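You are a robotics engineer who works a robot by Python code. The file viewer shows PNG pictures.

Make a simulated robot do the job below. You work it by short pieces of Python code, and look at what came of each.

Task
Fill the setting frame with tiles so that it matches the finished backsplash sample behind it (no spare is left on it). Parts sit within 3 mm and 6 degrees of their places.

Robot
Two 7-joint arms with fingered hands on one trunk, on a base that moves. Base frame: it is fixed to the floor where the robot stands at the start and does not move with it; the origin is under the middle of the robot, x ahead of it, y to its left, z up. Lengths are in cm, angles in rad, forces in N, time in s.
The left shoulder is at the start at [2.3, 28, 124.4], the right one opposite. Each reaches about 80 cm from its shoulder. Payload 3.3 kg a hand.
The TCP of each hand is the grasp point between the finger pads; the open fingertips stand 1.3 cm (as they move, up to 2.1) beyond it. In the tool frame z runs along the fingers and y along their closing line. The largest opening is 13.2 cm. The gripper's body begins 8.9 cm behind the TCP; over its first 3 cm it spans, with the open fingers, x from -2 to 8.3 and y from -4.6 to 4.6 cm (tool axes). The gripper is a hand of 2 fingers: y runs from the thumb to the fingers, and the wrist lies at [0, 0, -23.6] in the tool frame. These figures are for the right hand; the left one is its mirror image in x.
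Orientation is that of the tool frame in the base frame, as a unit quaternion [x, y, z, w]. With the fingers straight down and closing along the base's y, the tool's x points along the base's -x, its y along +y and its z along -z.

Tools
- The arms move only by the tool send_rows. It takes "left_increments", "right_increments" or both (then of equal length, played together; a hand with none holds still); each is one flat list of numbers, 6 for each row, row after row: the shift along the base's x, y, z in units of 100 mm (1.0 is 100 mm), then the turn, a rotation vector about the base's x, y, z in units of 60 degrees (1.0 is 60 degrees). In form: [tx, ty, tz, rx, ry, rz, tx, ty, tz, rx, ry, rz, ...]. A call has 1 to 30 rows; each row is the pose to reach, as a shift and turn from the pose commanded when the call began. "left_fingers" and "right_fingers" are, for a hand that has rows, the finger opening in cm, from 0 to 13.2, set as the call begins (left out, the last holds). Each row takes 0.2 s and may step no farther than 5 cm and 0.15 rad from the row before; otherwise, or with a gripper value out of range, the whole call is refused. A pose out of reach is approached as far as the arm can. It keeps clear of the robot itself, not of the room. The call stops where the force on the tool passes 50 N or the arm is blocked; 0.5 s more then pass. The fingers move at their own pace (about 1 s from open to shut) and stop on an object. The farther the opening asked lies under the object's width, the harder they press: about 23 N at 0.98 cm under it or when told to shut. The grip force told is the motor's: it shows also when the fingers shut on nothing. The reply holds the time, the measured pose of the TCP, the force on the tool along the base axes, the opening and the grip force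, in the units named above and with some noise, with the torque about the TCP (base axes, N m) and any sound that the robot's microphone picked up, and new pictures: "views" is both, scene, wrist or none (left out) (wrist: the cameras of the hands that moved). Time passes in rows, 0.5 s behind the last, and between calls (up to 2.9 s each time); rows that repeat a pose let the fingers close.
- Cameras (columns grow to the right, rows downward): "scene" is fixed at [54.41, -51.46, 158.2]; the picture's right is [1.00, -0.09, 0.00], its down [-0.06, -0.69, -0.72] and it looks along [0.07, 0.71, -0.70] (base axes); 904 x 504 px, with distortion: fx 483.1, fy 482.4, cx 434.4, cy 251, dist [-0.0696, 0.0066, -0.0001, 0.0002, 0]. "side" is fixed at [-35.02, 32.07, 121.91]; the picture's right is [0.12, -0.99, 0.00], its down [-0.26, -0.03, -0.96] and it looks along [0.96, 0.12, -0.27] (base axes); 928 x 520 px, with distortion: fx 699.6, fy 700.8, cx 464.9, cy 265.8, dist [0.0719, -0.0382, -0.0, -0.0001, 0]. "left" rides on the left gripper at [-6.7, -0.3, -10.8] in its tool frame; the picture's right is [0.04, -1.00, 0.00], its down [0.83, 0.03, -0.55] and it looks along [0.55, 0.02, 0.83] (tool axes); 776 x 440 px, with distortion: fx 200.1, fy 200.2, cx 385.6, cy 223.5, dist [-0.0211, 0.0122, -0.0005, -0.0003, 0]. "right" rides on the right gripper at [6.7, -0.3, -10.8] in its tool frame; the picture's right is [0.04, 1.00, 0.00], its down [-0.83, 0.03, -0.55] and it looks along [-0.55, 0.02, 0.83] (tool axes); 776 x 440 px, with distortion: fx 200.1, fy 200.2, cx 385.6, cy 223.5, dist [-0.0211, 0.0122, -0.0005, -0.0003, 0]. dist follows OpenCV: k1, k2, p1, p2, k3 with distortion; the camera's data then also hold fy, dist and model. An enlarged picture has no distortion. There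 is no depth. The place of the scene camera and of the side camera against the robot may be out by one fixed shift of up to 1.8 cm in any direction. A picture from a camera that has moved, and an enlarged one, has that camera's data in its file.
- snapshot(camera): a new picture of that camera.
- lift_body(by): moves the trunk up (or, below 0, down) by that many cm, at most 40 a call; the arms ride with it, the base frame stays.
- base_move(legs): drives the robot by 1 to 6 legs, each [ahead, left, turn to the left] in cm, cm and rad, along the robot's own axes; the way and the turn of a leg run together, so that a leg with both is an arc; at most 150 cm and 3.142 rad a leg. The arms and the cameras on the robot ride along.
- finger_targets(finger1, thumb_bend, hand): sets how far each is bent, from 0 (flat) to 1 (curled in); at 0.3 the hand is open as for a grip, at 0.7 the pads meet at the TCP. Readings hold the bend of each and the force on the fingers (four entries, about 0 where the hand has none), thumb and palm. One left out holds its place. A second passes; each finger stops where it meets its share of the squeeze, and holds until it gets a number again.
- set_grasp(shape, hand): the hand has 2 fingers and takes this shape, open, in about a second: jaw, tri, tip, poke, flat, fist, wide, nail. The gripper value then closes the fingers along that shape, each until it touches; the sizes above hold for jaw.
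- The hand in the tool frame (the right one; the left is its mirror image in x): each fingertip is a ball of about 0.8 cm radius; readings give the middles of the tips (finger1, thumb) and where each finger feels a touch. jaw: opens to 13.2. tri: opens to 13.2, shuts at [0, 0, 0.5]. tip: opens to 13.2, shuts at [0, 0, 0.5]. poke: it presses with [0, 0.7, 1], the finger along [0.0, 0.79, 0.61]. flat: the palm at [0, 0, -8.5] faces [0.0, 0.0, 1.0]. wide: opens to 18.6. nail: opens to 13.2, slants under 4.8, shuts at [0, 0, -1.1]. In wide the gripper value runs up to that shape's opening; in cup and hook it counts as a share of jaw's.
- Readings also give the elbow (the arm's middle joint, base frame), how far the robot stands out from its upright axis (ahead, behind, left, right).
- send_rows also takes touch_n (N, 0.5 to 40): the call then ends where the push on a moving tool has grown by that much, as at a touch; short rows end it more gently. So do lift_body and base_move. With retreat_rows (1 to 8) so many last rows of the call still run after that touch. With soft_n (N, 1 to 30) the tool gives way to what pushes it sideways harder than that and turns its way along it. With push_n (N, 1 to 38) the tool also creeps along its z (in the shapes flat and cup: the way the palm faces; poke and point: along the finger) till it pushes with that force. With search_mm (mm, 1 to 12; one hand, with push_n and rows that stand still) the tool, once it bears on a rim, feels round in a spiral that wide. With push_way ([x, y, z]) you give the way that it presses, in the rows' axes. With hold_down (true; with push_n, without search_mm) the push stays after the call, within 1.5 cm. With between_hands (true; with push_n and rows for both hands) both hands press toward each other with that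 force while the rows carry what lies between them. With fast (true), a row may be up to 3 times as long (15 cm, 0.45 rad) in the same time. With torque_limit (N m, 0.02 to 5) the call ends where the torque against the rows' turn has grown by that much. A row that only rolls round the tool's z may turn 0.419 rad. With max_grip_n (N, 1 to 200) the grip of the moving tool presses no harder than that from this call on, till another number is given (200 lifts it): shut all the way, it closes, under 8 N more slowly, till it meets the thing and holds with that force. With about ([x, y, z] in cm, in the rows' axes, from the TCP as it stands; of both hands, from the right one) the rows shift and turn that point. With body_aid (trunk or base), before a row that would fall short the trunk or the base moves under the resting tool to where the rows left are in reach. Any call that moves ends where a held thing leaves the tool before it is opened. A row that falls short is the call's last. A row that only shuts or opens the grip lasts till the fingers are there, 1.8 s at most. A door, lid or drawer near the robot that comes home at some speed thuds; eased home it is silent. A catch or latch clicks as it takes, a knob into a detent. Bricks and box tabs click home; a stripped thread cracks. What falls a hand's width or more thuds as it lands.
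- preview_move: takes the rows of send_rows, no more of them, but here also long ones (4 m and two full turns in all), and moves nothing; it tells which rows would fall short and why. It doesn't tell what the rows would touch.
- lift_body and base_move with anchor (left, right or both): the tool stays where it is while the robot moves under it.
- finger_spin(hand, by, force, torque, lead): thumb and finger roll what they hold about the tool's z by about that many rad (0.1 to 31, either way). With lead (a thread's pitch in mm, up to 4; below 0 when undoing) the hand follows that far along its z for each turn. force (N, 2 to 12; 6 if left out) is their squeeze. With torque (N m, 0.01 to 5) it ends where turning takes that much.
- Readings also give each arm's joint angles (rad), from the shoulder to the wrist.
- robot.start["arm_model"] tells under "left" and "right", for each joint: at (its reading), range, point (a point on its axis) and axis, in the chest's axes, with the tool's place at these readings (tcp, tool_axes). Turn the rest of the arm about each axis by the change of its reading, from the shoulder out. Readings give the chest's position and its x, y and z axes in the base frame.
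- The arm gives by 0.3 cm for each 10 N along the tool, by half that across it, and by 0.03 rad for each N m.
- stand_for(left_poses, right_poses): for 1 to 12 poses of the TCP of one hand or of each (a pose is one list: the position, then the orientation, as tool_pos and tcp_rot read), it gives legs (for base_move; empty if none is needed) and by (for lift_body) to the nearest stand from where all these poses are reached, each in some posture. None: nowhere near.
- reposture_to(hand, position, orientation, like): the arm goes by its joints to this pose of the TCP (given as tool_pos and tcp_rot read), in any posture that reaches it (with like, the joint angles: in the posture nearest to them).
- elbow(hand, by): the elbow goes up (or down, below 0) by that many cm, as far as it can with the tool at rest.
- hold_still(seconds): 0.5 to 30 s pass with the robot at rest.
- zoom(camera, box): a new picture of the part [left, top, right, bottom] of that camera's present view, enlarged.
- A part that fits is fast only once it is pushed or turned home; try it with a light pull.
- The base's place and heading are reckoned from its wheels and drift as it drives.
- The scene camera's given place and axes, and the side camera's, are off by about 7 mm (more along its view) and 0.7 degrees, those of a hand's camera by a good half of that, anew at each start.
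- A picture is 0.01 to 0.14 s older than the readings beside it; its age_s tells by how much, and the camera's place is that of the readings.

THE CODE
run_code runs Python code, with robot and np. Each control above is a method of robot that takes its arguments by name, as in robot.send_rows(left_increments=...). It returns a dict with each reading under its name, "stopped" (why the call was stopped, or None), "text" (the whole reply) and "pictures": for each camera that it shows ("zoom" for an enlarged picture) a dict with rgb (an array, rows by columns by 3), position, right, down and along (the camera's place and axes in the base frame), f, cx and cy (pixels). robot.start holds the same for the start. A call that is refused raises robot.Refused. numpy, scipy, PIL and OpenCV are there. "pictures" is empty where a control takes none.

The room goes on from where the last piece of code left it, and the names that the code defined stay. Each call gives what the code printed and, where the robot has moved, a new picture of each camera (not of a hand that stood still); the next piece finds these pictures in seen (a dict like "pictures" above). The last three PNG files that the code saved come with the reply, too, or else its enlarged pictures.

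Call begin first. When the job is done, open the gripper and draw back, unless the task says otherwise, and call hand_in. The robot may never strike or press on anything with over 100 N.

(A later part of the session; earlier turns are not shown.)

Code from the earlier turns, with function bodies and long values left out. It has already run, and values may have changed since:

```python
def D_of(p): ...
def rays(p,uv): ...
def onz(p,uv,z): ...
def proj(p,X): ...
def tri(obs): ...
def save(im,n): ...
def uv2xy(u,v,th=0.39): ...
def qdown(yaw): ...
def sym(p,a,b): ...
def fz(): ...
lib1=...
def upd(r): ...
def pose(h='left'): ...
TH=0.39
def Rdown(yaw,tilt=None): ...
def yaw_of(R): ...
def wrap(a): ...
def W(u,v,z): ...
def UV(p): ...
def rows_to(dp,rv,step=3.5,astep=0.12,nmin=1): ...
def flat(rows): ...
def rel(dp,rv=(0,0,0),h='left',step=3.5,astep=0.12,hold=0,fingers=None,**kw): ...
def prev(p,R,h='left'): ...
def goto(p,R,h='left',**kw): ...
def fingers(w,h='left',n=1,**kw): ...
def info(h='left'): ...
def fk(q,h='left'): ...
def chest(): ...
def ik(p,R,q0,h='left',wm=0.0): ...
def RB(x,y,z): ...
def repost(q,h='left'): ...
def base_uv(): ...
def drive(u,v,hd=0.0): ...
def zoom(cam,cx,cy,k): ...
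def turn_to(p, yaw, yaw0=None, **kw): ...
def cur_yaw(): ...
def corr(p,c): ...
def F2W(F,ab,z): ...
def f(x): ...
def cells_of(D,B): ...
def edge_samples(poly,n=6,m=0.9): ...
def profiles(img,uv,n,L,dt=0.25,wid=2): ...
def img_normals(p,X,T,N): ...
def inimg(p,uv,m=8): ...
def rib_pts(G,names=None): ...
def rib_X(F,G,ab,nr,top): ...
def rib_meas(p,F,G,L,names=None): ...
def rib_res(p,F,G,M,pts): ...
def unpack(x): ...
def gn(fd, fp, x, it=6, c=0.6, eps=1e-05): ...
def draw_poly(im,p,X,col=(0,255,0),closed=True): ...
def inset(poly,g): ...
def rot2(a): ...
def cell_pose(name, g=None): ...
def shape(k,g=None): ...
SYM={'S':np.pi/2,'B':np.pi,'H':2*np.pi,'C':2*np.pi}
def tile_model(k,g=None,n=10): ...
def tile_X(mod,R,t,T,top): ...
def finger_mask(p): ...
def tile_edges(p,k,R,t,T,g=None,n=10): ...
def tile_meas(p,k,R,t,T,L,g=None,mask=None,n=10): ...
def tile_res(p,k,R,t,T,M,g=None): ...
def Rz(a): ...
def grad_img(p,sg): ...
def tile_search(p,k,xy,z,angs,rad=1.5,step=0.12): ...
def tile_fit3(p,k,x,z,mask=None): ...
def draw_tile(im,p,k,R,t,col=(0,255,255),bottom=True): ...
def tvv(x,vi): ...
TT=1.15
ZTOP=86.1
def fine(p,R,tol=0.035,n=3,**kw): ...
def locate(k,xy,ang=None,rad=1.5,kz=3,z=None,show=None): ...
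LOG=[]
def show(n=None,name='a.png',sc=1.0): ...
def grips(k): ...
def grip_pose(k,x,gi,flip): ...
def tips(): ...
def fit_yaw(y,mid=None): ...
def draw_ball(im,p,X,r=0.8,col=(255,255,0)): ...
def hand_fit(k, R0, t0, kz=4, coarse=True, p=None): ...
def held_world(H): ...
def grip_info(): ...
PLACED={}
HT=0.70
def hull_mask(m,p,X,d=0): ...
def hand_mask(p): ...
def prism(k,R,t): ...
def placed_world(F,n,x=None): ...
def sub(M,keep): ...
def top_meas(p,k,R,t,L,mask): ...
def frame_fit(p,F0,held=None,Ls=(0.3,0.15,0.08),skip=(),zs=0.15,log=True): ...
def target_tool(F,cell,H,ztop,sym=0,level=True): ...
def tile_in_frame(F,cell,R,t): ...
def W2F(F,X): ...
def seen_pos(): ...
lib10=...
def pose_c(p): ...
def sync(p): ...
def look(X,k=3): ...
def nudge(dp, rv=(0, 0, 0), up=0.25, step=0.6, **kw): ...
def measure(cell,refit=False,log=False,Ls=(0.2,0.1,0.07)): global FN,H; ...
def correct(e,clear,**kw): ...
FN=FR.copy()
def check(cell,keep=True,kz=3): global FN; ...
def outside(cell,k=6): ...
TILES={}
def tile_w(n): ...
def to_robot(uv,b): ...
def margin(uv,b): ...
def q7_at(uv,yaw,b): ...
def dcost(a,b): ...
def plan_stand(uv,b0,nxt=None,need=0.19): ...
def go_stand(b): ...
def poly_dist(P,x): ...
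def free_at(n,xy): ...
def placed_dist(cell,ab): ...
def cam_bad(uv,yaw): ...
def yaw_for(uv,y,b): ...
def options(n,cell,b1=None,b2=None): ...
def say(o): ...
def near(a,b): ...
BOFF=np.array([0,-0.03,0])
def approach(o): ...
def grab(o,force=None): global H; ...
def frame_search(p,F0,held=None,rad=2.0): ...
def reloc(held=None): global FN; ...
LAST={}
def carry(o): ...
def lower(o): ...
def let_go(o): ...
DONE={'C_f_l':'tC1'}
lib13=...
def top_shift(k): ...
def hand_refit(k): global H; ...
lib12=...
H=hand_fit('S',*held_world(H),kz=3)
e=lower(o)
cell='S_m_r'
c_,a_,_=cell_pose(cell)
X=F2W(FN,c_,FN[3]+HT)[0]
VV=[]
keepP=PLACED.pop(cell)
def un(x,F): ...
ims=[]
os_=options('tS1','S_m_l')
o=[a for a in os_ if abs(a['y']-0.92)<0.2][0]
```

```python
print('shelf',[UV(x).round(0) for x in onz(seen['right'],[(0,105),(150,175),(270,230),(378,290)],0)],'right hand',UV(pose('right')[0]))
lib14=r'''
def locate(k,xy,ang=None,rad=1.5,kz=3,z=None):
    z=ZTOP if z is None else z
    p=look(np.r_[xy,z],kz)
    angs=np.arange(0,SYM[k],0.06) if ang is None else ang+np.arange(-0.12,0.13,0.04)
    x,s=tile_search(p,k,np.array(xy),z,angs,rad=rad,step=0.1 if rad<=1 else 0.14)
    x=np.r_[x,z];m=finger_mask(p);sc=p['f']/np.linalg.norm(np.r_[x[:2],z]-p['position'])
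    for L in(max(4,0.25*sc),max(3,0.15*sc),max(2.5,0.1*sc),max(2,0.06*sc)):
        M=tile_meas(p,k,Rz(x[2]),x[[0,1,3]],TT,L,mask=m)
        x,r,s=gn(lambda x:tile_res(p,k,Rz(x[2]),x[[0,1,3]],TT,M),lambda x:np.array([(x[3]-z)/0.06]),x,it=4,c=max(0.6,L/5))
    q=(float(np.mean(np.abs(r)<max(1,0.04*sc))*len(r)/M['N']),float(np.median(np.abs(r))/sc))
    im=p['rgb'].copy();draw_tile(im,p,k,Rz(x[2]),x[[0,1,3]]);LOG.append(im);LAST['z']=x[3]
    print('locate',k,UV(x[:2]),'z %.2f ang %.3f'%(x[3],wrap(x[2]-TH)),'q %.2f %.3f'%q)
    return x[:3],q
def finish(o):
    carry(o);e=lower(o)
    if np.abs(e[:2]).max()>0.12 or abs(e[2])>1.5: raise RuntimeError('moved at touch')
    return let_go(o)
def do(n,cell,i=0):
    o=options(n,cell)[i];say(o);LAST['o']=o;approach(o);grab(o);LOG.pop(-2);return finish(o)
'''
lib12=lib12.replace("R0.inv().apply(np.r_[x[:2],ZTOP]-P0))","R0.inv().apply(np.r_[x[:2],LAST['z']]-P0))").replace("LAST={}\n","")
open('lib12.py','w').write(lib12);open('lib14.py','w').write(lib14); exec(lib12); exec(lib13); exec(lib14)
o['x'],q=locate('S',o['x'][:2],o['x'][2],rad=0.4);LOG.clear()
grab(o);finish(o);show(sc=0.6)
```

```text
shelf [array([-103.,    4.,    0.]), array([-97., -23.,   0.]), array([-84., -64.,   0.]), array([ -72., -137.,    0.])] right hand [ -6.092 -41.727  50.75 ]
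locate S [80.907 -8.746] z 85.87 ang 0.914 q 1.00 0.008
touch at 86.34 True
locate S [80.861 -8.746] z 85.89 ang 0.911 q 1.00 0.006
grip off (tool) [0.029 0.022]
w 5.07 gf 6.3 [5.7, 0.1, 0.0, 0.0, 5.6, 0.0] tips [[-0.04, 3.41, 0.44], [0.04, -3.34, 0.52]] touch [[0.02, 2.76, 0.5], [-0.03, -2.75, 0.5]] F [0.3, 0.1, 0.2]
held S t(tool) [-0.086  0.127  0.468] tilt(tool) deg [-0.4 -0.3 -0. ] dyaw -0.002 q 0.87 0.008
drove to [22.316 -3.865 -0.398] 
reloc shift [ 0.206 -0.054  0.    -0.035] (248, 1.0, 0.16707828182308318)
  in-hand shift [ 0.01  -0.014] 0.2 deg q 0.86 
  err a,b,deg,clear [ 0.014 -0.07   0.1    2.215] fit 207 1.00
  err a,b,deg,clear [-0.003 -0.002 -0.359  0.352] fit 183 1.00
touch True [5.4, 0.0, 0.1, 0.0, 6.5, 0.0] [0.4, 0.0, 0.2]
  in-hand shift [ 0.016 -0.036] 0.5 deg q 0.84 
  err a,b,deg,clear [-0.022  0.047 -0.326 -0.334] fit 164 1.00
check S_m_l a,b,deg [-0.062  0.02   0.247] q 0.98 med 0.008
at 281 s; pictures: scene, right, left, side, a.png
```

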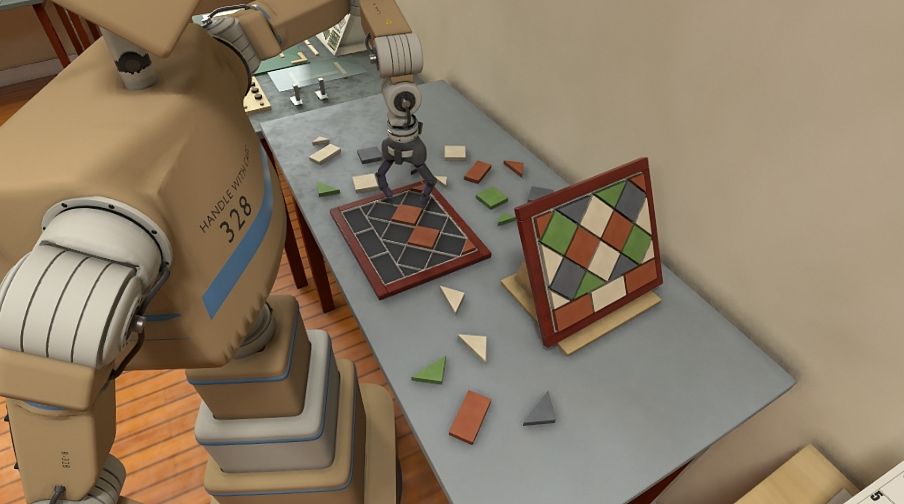

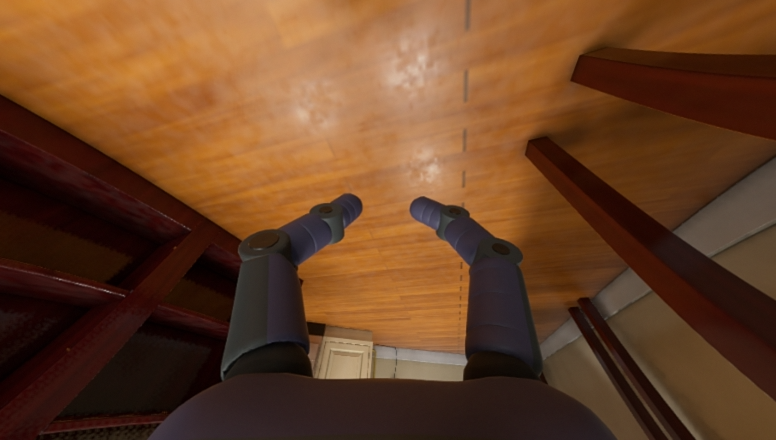

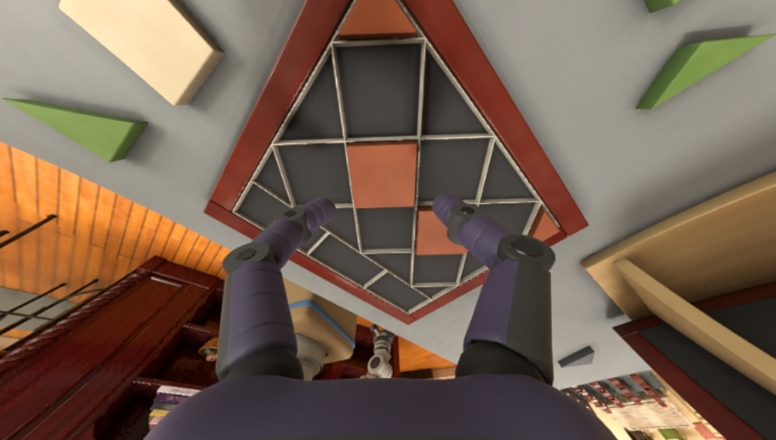

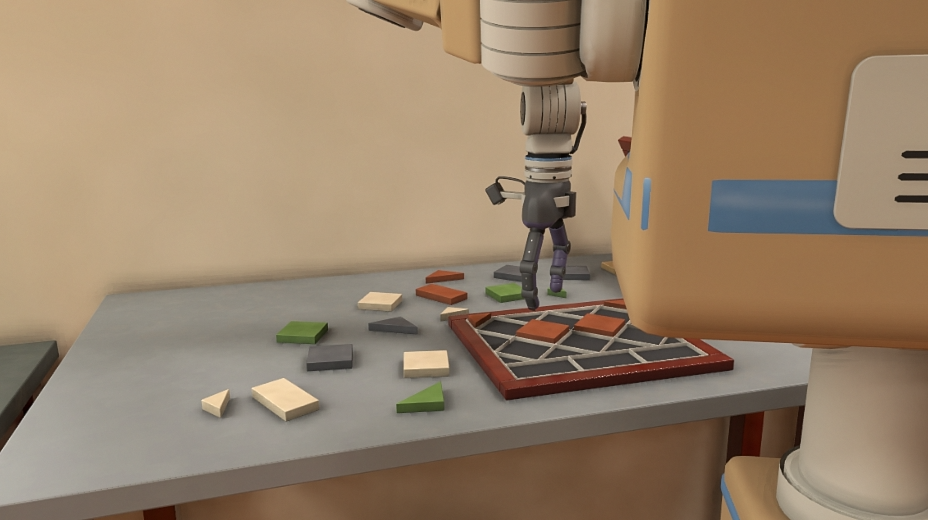

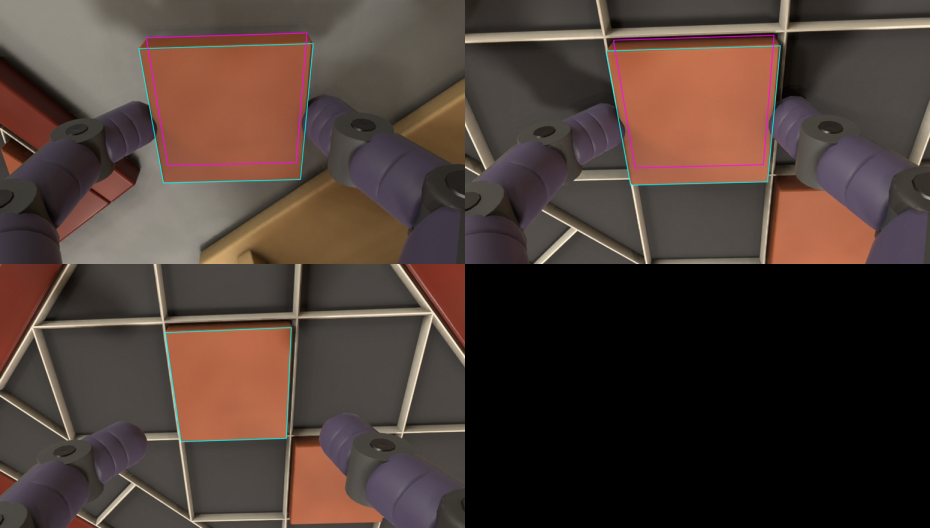

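```python
for n in ('cC1','cC2'):
    k,x=tile_w(n)
    for gi in (0,1):
        g,y,w=grip_pose(k,x,gi,0);d=np.array([-np.sin(y+TH),np.cos(y+TH)])
        print(n,gi,[[round(free_at(n,g+s*d*(w/2+e)),2) for e in (0.8,1.1,1.4,1.8,2.6)] for s in (1,-1)])
    for c_ in ('C_n_l','C_n_r'):
        for o_ in options(n,c_)[:2]: say(o_)
```

```text
cC1 0 [[np.float64(5.49), np.float64(5.78), np.float64(6.08), np.float64(6.47), np.float64(7.26)], [np.float64(2.03), np.float64(1.74), np.float64(1.44), np.float64(1.05), np.float64(0.27)]]
cC1 1 [[np.float64(2.4), np.float64(2.24), np.float64(2.08), np.float64(1.86), np.float64(1.43)], [np.float64(4.65), np.float64(4.9), np.float64(5.15), np.float64(5.5), np.float64(6.21)]]
cC1 C_n_l cost 0.32 gi 1 yaw 2.61 -> 3.55 free 1.4 pd [5.58 8.85] q7 [0.4 2. ] b1 [22. 14.  0.] 0.21 b2 [22. 14.  0.]
cC1 C_n_l cost 2.70 gi 1 yaw -0.53 -> 0.41 free 1.4 pd [8.85 5.58] q7 [-2.7 -1.1] b1 [22. 14.  0.] 0.21 b2 [22. 14.  0.]
cC1 C_n_r cost 0.93 gi 1 yaw -0.53 -> 1.98 free 1.4 pd [8.84 5.57] q7 [-2.5  0.6] b1 [22. 20.  0.] 0.27 b2 [22.  -7.  -0.1]
cC1 C_n_r cost 1.38 gi 1 yaw 2.61 -> -1.16 free 1.4 pd [5.57 8.84] q7 [ 0.6 -2.6] b1 [22. 20.  0.] 0.27 b2 [22.  -7.  -0.1]
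cC2 0 [[np.float64(4.55), np.float64(4.43), np.float64(4.34), np.float64(4.24), np.float64(4.16)], [np.float64(1.63), np.float64(1.38), np.float64(1.14), np.float64(0.81), np.float64(0.14)]]
cC2 1 [[np.float64(1.5), np.float64(1.21), np.float64(0.91), np.float64(0.52), np.float64(-0.27)], [np.float64(3.46), np.float64(3.16), np.float64(2.86), np.float64(2.46), np.float64(1.67)]]
cC2 C_n_l cost 8.24 gi 1 yaw 1.40 -> 3.55 free -0.3 pd [5.58 8.85] q7 [-0.8  1.9] b1 [22.313 -3.874 -0.398] 0.22 b2 [22.  -4.  -0.1]
cC2 C_n_l cost 8.37 gi 1 yaw 4.54 -> 0.41 free -0.3 pd [8.85 5.58] q7 [ 2.4 -1.2] b1 [22.313 -3.874 -0.398] 0.22 b2 [22.  -4.  -0.1]
cC2 C_n_r cost 6.01 gi 0 yaw 2.18 -> -0.38 free 0.1 pd [5.57 8.85] q7 [ 0.  -1.5] b1 [22.313 -3.874 -0.398] 0.22 b2 [22.313 -3.874 -0.398]
cC2 C_n_r cost 8.21 gi 1 yaw 1.40 -> -1.16 free -0.3 pd [5.57 8.84] q7 [-0.8 -2.2] b1 [22.313 -3.874 -0.398] 0.22 b2 [22.313 -3.874 -0.398]
at 281 s; pictures: none, as the robot has not moved
```

```python
lib12=lib12.replace("fingers=w+2.0)","fingers=w+o.get('extra',2.0))")
open('lib12.py','w').write(lib12); exec(lib12); exec(lib13); exec(lib14)
o=options('cC2','C_n_r')[0];o['extra']=0.9;say(o);print(o['fl'])
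approach(o);grab(o);finish(o);show(sc=0.6)
```

```text
cC2 C_n_r cost 6.01 gi 0 yaw 2.18 -> -0.38 free 0.1 pd [5.57 8.85] q7 [ 0.  -1.5] b1 [22.313 -3.874 -0.398] 0.22 b2 [22.313 -3.874 -0.398]
1
locate C [76.314 17.954] z 85.98 ang 0.223 q 0.93 0.008
locate C [76.406 17.944] z 85.88 ang 0.218 q 1.00 0.006
touch at 86.59 True
locate C [76.259 18.242] z 86.15 ang 0.219 q 0.96 0.004
grip off (tool) [-0.22  -0.011]
locate C [76.104 18.055] z 86.08 ang 0.219 q 0.96 0.004
w 1.56 gf 6.4 [4.5, 0.0, 0.0, 0.0, 4.4, 0.0] tips [[-0.01, 1.54, 0.52], [0.0, -1.44, 0.41]] touch [[0.21, 0.96, 0.49], [0.19, -0.87, 0.5]] F [-0.4, -0.4, -0.5]
held C t(tool) [0.427 0.229 0.488] tilt(tool) deg [-1.2  0.1 -0. ] dyaw -0.001 q 0.71 0.002
STOPPED stopped in row 13 (left hand): the held thing left the tool; the commanded pose is now the measured one
  in-hand shift [ 0.128 -0.023] -0.9 deg q 0.17 
  err a,b,deg,clear [ 0.069 -0.327  0.236  2.227] fit 145 0.99
  err a,b,deg,clear [ 0.008  0.026 -0.214  0.334] fit 106 0.98
touch True [0.1, 0.0, 0.0, 0.1, 0.0, 0.0] [-0.7, 0.3, 0.5]
  in-hand shift [-0.074 -0.004] -1.2 deg q 0.36 
  err a,b,deg,clear [-0.009  0.019 -0.275 -0.132] fit 99 0.97
check C_n_r a,b,deg [ 0.095 -0.198 -0.012] q 0.69 med 0.000
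at 312 s; pictures: scene, left, side, a.png
```

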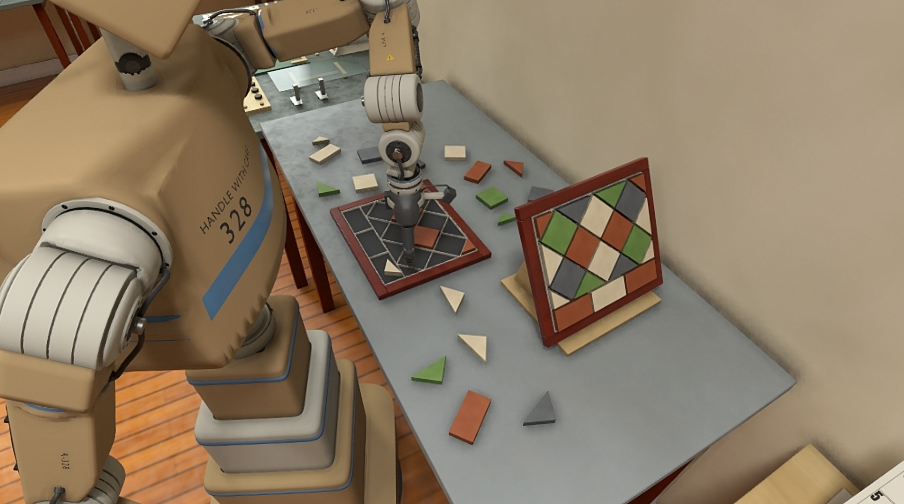

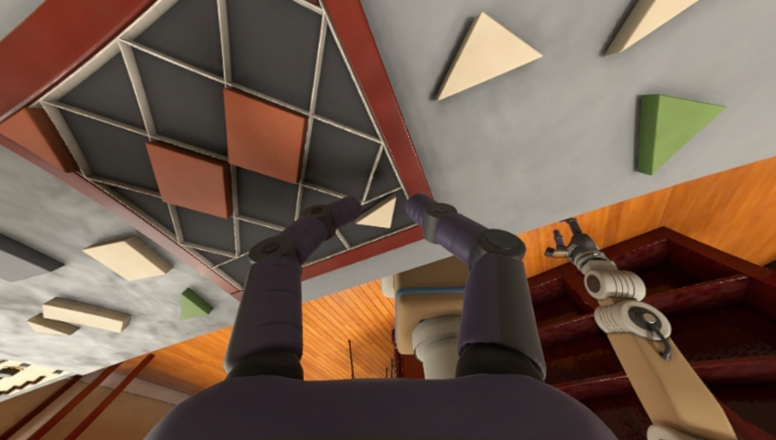

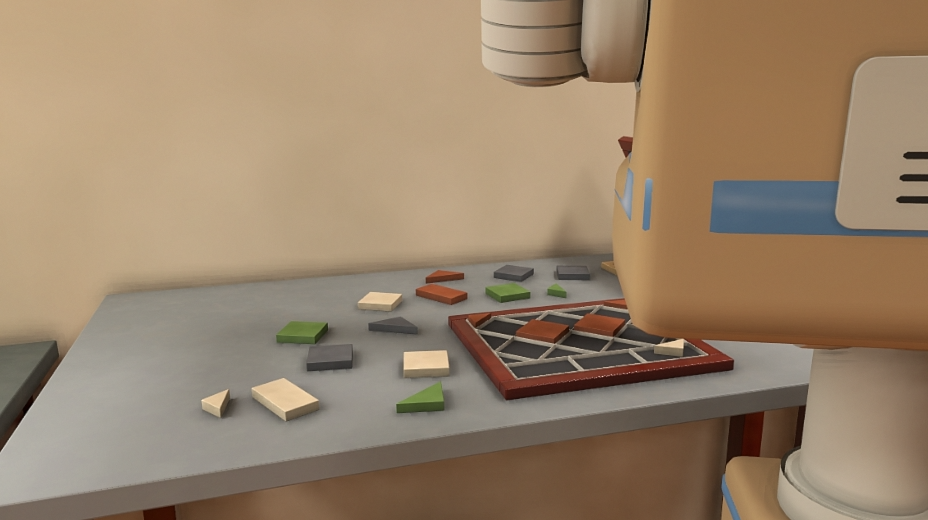

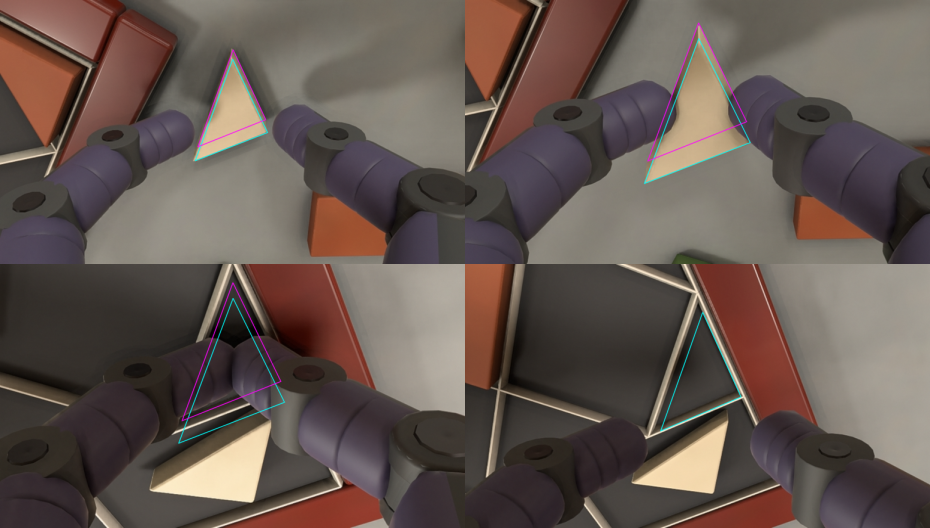

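```python
PLACED.pop('C_n_r');DONE.pop('C_n_r')
lib1=lib1.replace("    if r['stopped'] and 'touch_n' not in kw: print('STOPPED',r['stopped'])","    if r['stopped'] and ('touch_n' not in kw or 'as much as was asked' not in r['stopped']): raise RuntimeError('STOPPED '+r['stopped'])").replace("ST={}\n","")
open('lib1.py','w').write(lib1);exec(lib1)
lib10=lib10.replace("if r['stopped']: print('STOPPED',r['stopped'])","if r['stopped']: raise RuntimeError('STOPPED '+r['stopped'])")
open('lib10.py','w').write(lib10);exec(lib10.replace("_look=look\n",""))
p=look(F2W(FN,[-10.6,-9.5],86.9)[0],4)
xy=F2W(FN,[-10.6,-9.8],0)[0,:2]
turn_to(np.r_[xy,91.5],1.2,fingers=9)
p=look(np.r_[xy,86.5],2);FN,q=frame_fit(p,FN,skip=('B_r',),zs=0.3);LOG.pop()
xC,q=locate('C',xy,None,rad=1.5,kz=4,z=FN[3]+HT);ab=W2F(FN,xC[:2]);print(ab,xC[2]-FN[2],LAST['z']-FN[3],shape('C')@rot2(xC[2]-FN[2]).T+ab)
for gi in (0,1):
    g,y,w=grip_pose('C',xC,gi,0);d=np.array([-np.sin(y+TH),np.cos(y+TH)])
    print(gi,wrap(y),[W2F(FN,g+s*d*(w/2+0.8)) for s in (1,-1)])
outside('B_r');show()
```

```text
locate C [52.919 -4.736] z 86.98 ang -2.925 q 0.75 0.003
[-10.038  -9.444] 3.3387844178548427 0.8089561352660724 [[-11.585  -9.753]
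 [ -8.801 -11.61 ]
 [ -9.728  -6.969]]
0 2.180357120019881 [array([-11.486, -10.781]), array([-8.544, -8.812])]
1 -1.7466336969673595 [array([-8.416, -9.453]), array([-11.888,  -8.766])]
at 316 s; pictures: scene, left, side, a.png
```

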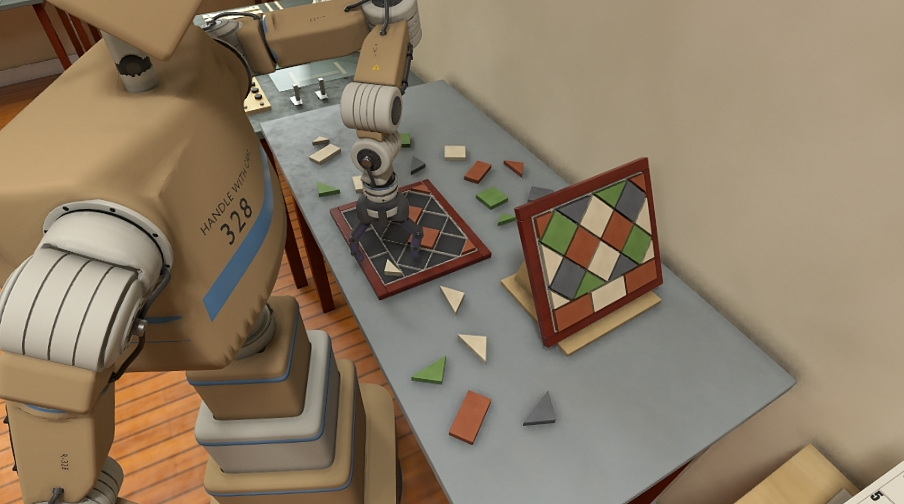

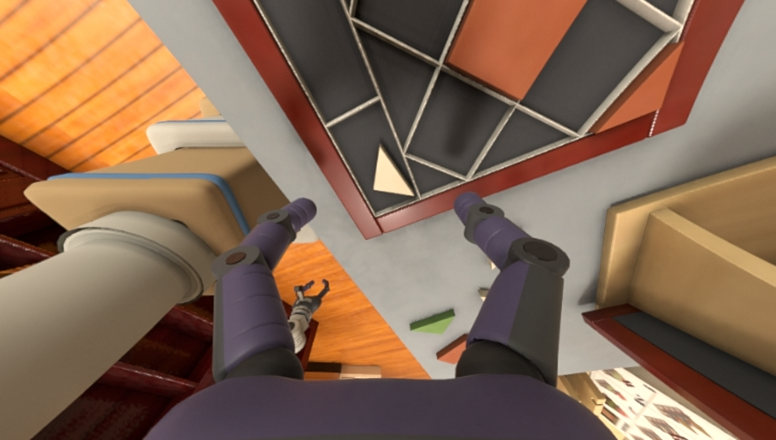

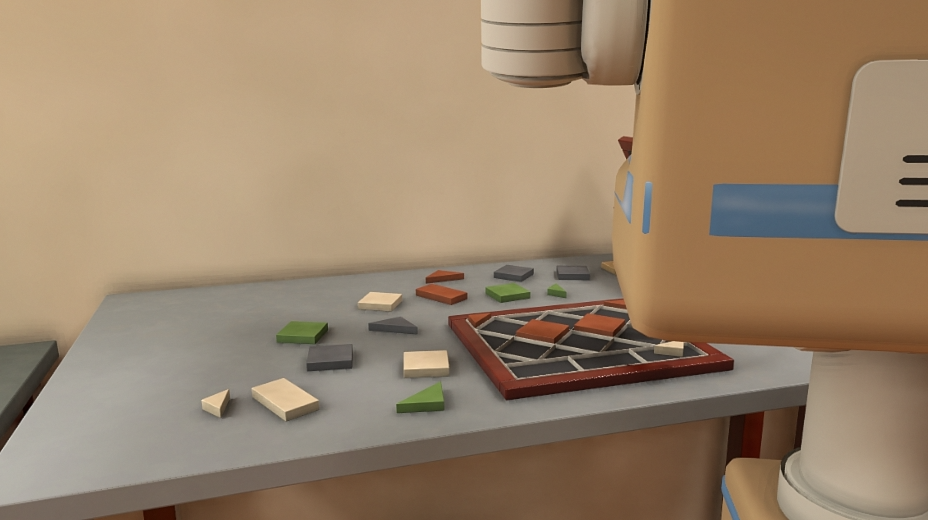

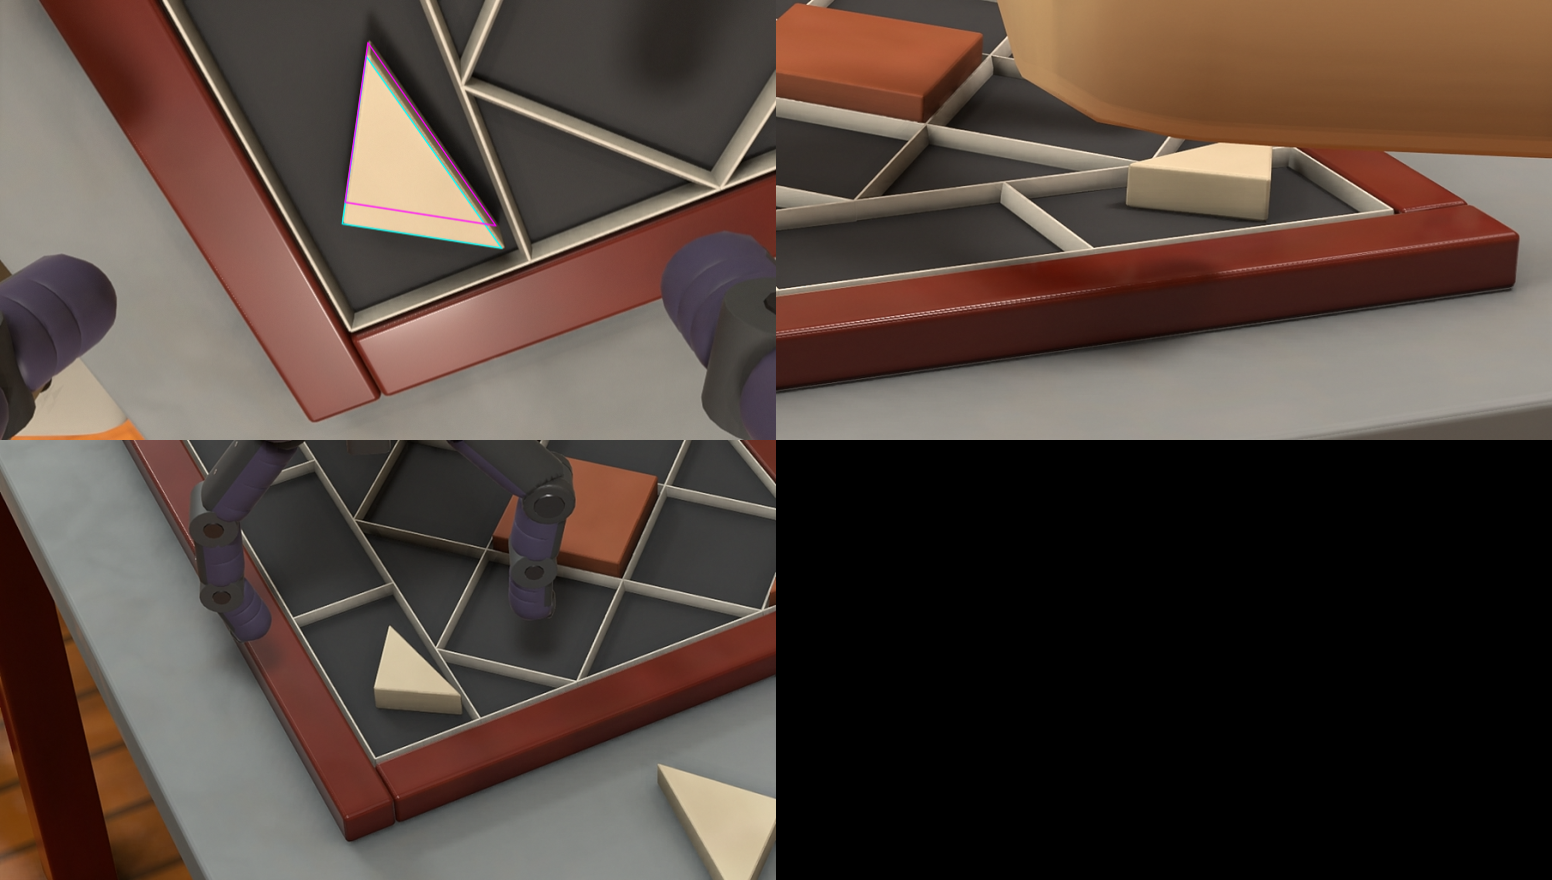

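```python
print(drive(17,-4,-0.4) if False else base_uv())
g,y,w=grip_pose('C',xC,0,0);y=near(y,2.2)
print(prev(np.r_[g,87.3],Rdown(y)),'|',prev(np.r_[g,87.3],Rdown(2.8)))
turn_to(np.r_[g,91],y,fingers=w+1.0);goto(np.r_[g,88.6],Rdown(y),step=1,hold=1)
xC,q=locate('C',xC[:2],xC[2],rad=0.5,kz=4,z=FN[3]+HT)
g,y,w=grip_pose('C',xC,0,0);P0,R0=pose()
nudge(np.r_[g,LAST['z']+1.3]+R0.apply(BOFF)-P0,[0,0,wrap(y-yaw_of(R0))],step=0.5)
r=rel([0,0,-1.1],step=0.075,touch_n=1.5);print(r['stopped']);grip_info()
xC,q=locate('C',xC[:2],xC[2],rad=0.3,kz=4,z=FN[3]+HT);P0,R0=pose()
print('tile top in tool z',P0[2]-LAST['z'],'off',R0.inv().apply(np.r_[grip_pose('C',xC,0,0)[0],P0[2]]-P0))
show(1)
```

```text
[22.313 -3.874 -0.398]
every row is in reach | every row is in reach
locate C [52.765 -4.805] z 86.96 ang -2.930 q 0.75 0.011
stopped in row 8 (left hand): the force on the tool changed by as much as was asked; the commanded pose now lies on the row's line, as far along as the tool got
w 3.01 gf 0.0 [0.1, 0.1, 0.0, 0.0, 0.6, 0.0] tips [[-0.01, 2.3, 0.5], [0.0, -2.36, 0.33]] touch [None, [-0.4, -2.56, 1.41]] F [-0.2, 0.6, 0.8]
locate C [52.77  -4.745] z 86.95 ang -2.928 q 0.75 0.011
tile top in tool z 0.963723165367071 off [-0.059  0.005  0.   ]
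at 322 s; pictures: scene, left, side, a.png
```

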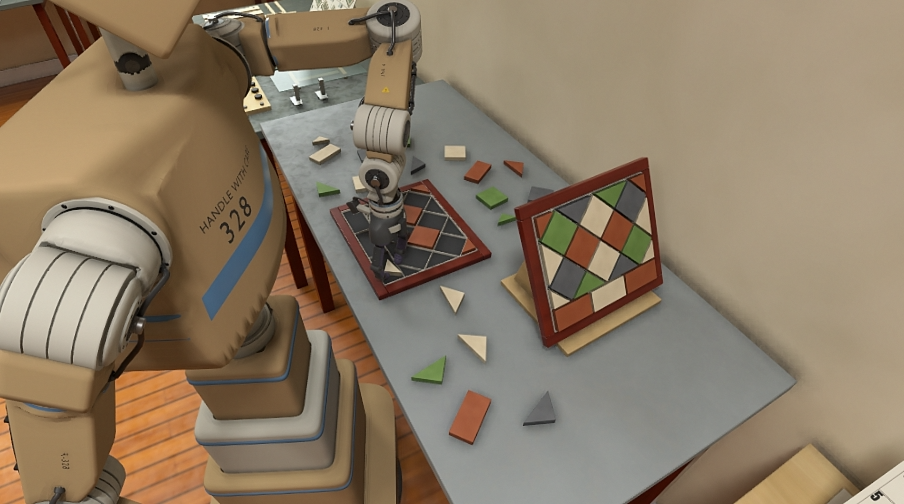

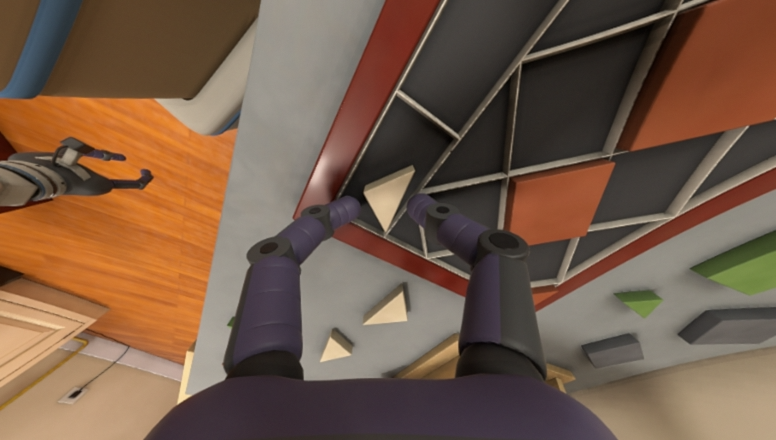

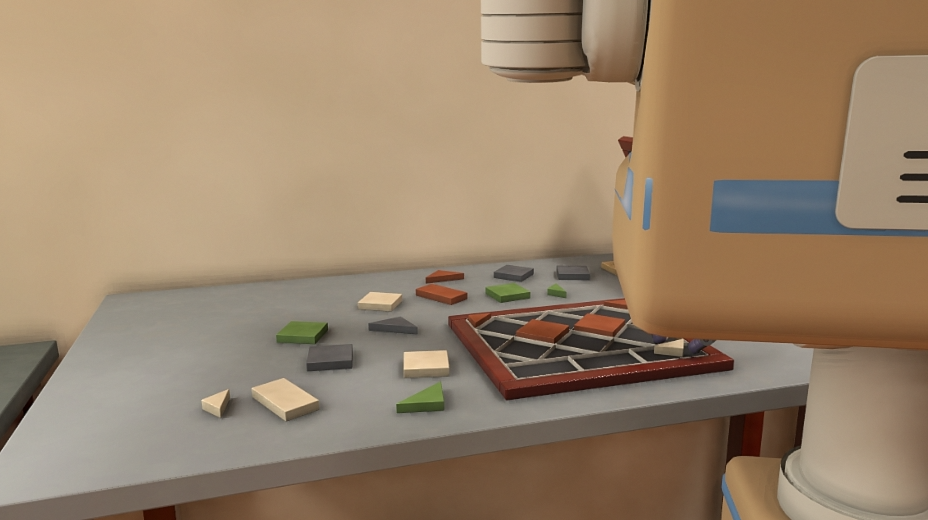

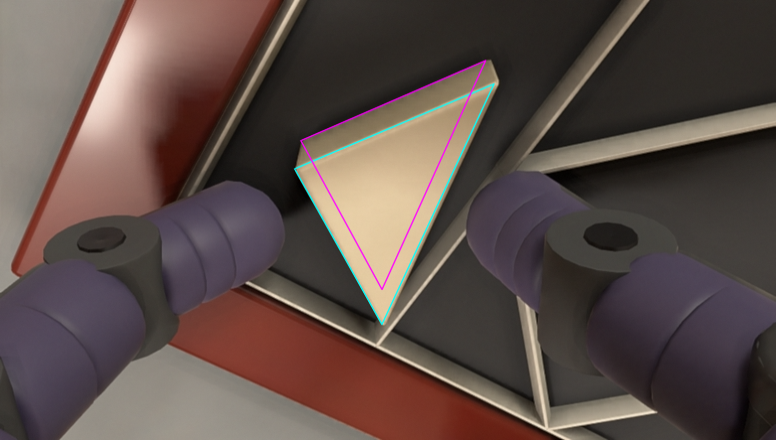

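```python
nudge([0,0,0.06])
fingers(1.0,n=3,max_grip_n=2);grip_info()
P0,R0=pose();cen=np.r_[xC[:2],P0[2]];tgt=np.r_[F2W(FN,[-10.9,-8.7],0)[0,:2],P0[2]]
rows=[]
for s_ in np.linspace(0,1,11)[1:]:
    a=np.radians(27)*s_**1.5;dp=(tgt-cen)*s_+Rz(a)@(P0-cen)-(P0-cen);rows.append(np.r_[dp/10,0,0,a/(np.pi/3)])
r=upd(robot.send_rows(left_increments=flat(rows+[rows[-1]])));print(r['stopped']);grip_info()
fingers(w+0.9,n=2)
xC,q=locate('C',tgt[:2],xC[2]+np.radians(27),rad=0.8,kz=4,z=FN[3]+HT);ab=W2F(FN,xC[:2]);print(ab,shape('C')@rot2(xC[2]-FN[2]).T+ab)
g,y,w=grip_pose('C',xC,0,0);d=np.array([-np.sin(y+TH),np.cos(y+TH)]);print([W2F(FN,g+s*d*(w/2+0.8)) for s in (1,-1)])
show(1)
```

```text
w 1.46 gf 2.3 [1.5, 0.0, 0.0, 0.1, 1.5, 0.1] tips [[-0.04, 1.65, 0.51], [0.01, -1.43, 0.44]] touch [[-0.15, 0.98, 0.89], [-0.22, -0.92, 0.89]] F [0.1, -0.3, -0.2]
None
w 1.37 gf 1.8 [1.6, 0.0, 0.0, 0.0, 1.7, 0.0] tips [[-0.01, 1.44, 0.54], [-0.04, -1.35, 0.39]] touch [[-0.03, 1.0, 0.95], [-0.29, -0.74, 0.95]] F [0.5, 0.7, 2.1]
locate C [51.89 -4.12] z 86.94 ang -2.571 q 0.75 0.013
[-11.056  -8.808] [[-12.4    -9.633]
 [ -9.146 -10.412]
 [-11.621  -6.379]]
[array([-11.951, -10.563]), array([-9.872, -7.699])]
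at 328 s; pictures: scene, left, side, a.png
```

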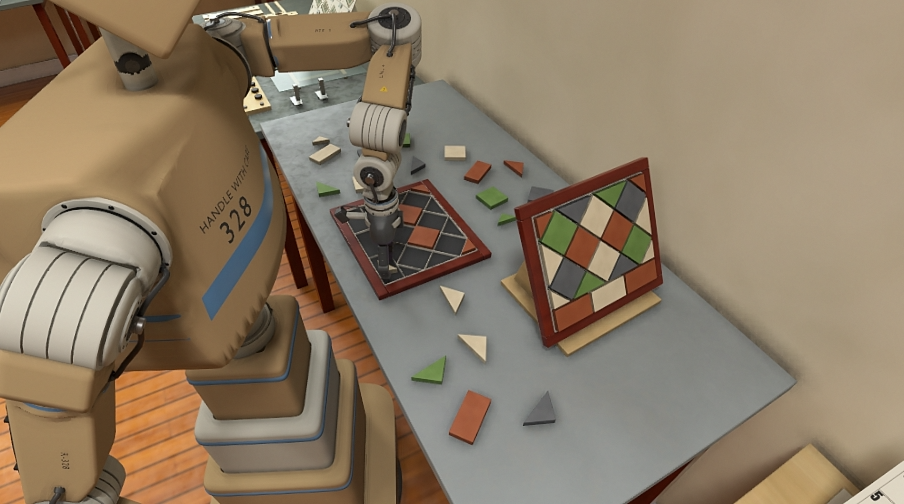

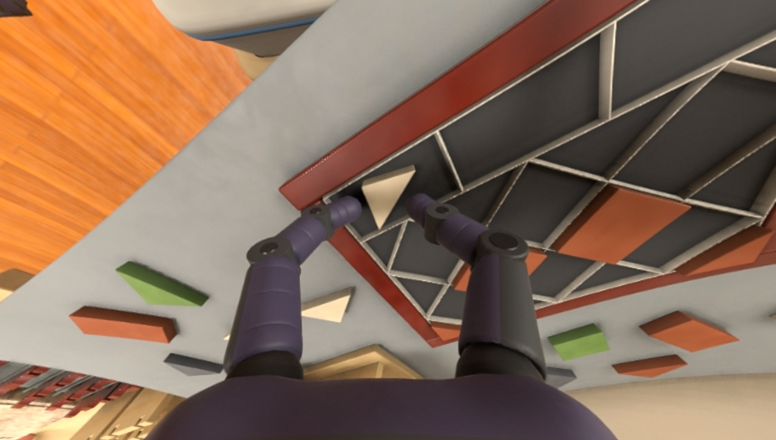

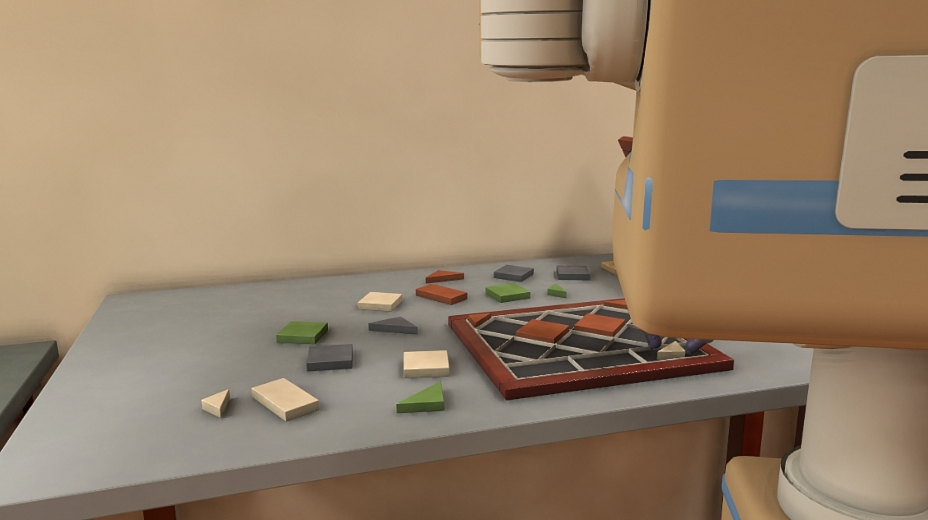

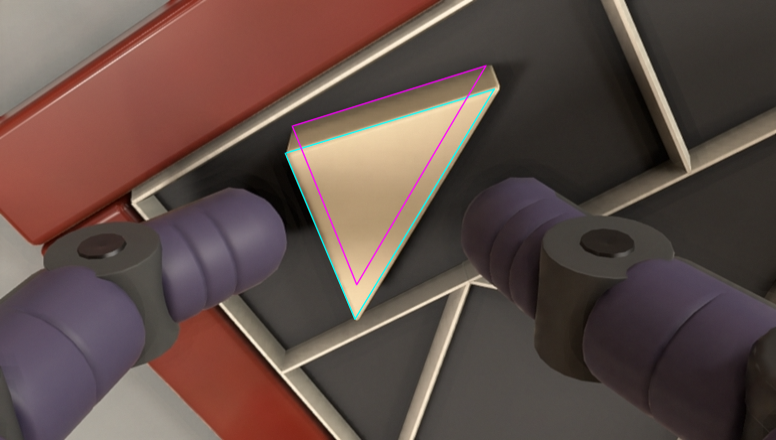

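```python
fingers(w+1.2);fingers(w+0.55)
xC,q=locate('C',xC[:2],xC[2],rad=0.3,kz=4,z=FN[3]+HT)
g,y,w=grip_pose('C',xC,0,0);P0,R0=pose()
nudge(np.r_[g,P0[2]+0.05]+R0.apply([0,-0.12,0])-P0,[0,0,wrap(y-yaw_of(R0))])
r=rel([0,0,-1.0],step=0.075,touch_n=1.5);print(r['stopped']);grip_info()
xC,q=locate('C',xC[:2],xC[2],rad=0.3,kz=4,z=FN[3]+HT);P0,R0=pose()
print('tile top in tool z',P0[2]-LAST['z'],'off',R0.inv().apply(np.r_[grip_pose('C',xC,0,0)[0],P0[2]]-P0))
show(1)
```

```text
locate C [51.883 -4.115] z 86.95 ang -2.572 q 0.75 0.013
stopped in row 10 (left hand): the force on the tool changed by as much as was asked; the commanded pose now lies on the row's line, as far along as the tool got
w 2.61 gf 0.1 [0.5, 0.1, 0.0, 0.0, 0.1, 0.0] tips [[-0.05, 2.02, 0.52], [-0.03, -2.07, 0.36]] touch [[-0.47, 2.64, 0.92], None] F [0.2, 0.2, -0.4]
locate C [51.84  -4.047] z 87.10 ang -2.573 q 0.90 0.007
tile top in tool z 0.345213293358853 off [-0.055  0.088 -0.   ]
at 333 s; pictures: scene, left, side, a.png
```

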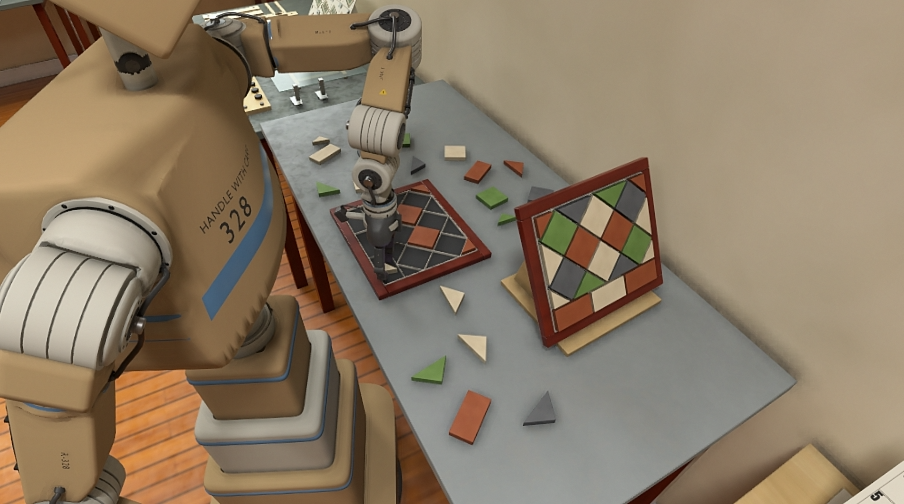

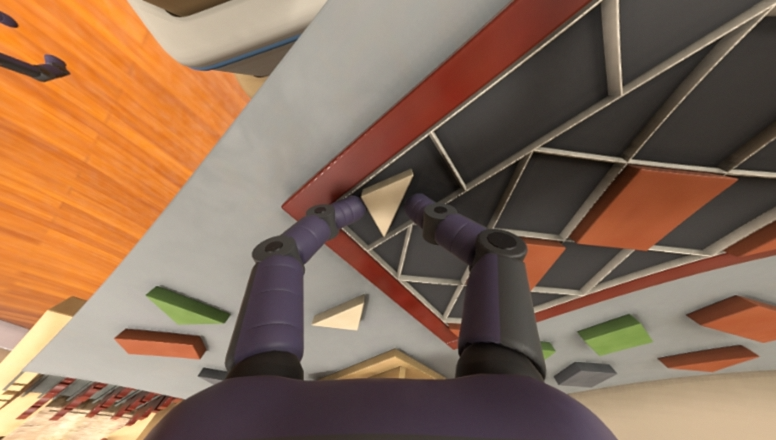

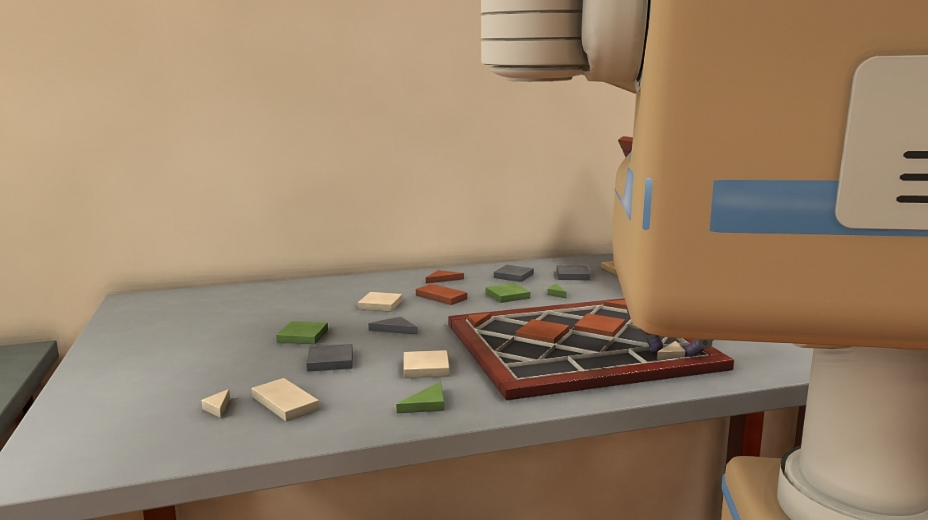

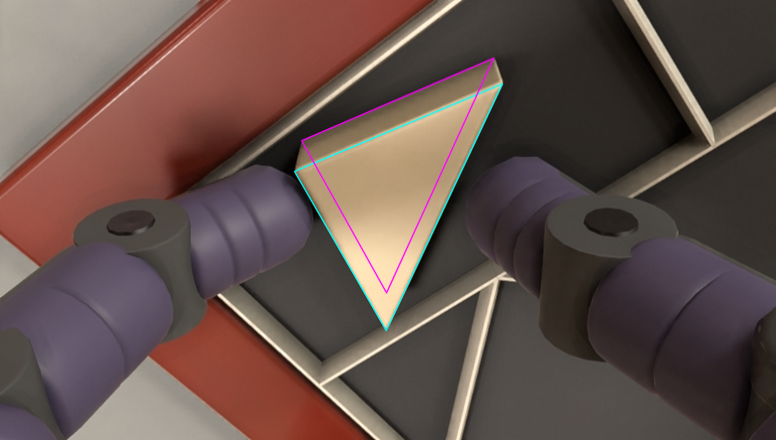

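```python
fingers(w+0.15,max_grip_n=3)
r=rel([0,0,-0.45],step=0.06,touch_n=1.5);print(r['stopped']);grip_info()
xC,q=locate('C',xC[:2],xC[2],rad=0.3,kz=4,z=FN[3]+HT);P0,R0=pose();print('tile top in tool z',P0[2]-LAST['z'])
H=(R0.as_matrix().T@Rz(xC[2]),R0.inv().apply(np.r_[xC[:2],LAST['z']]-P0))
fingers(0,n=3,max_grip_n=3);grip_info()
rel([0,0,1.7],step=0.4,hold=1);grip_info()
look(pose()[0],6);H=hand_fit('C',*held_world(H),kz=4)
upd(robot.hold_still(seconds=3));grip_info();hand_refit('C')
show(1)
```

```text
stopped in row 4 (left hand): the force on the tool changed by as much as was asked; the commanded pose now lies on the row's line, as far along as the tool got
w 2.27 gf 0.6 [0.0, 0.0, 0.0, 0.0, 0.0, 0.1] tips [[-0.02, 1.74, 0.49], [0.01, -1.98, 0.38]] touch [[-0.34, 0.92, 0.37], [-0.29, -1.15, 0.38]] F [-0.2, -0.4, 0.1]
locate C [51.933 -3.826] z 86.98 ang -2.580 q 0.72 0.024
tile top in tool z 0.48643196196589145
w 1.34 gf 3.1 [5.0, 0.1, 0.0, 0.0, 3.4, 0.0] tips [[0.02, 1.61, 0.52], [-0.02, -1.69, 0.56]] touch [[-0.02, 0.98, 0.74], [-0.27, -0.88, 0.49]] F [-0.2, -0.7, 1.4]
w 1.33 gf 3.5 [3.6, 0.1, 0.0, 0.0, 3.4, 0.1] tips [[0.02, 1.61, 0.52], [-0.02, -1.69, 0.56]] touch [[-0.24, 0.92, 0.51], [-0.27, -1.02, 0.58]] F [0.8, 0.6, -1.0]
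held C t(tool) [-0.602 -0.228  0.326] tilt(tool) deg [-1.   2.7 -0. ] dyaw -0.004 q 0.86 0.002
w 1.33 gf 2.8 [3.5, 0.0, 0.0, 0.1, 3.6, 0.0] tips [[0.02, 1.61, 0.52], [-0.02, -1.69, 0.56]] touch [[-0.19, 0.95, 0.53], [-0.28, -0.91, 0.49]] F [-0.3, 1.1, 0.0]
  in-hand shift [0.137 0.052] 0.0 deg q 0.64 APPLIED
at 342 s; pictures: scene, left, side, a.png
```

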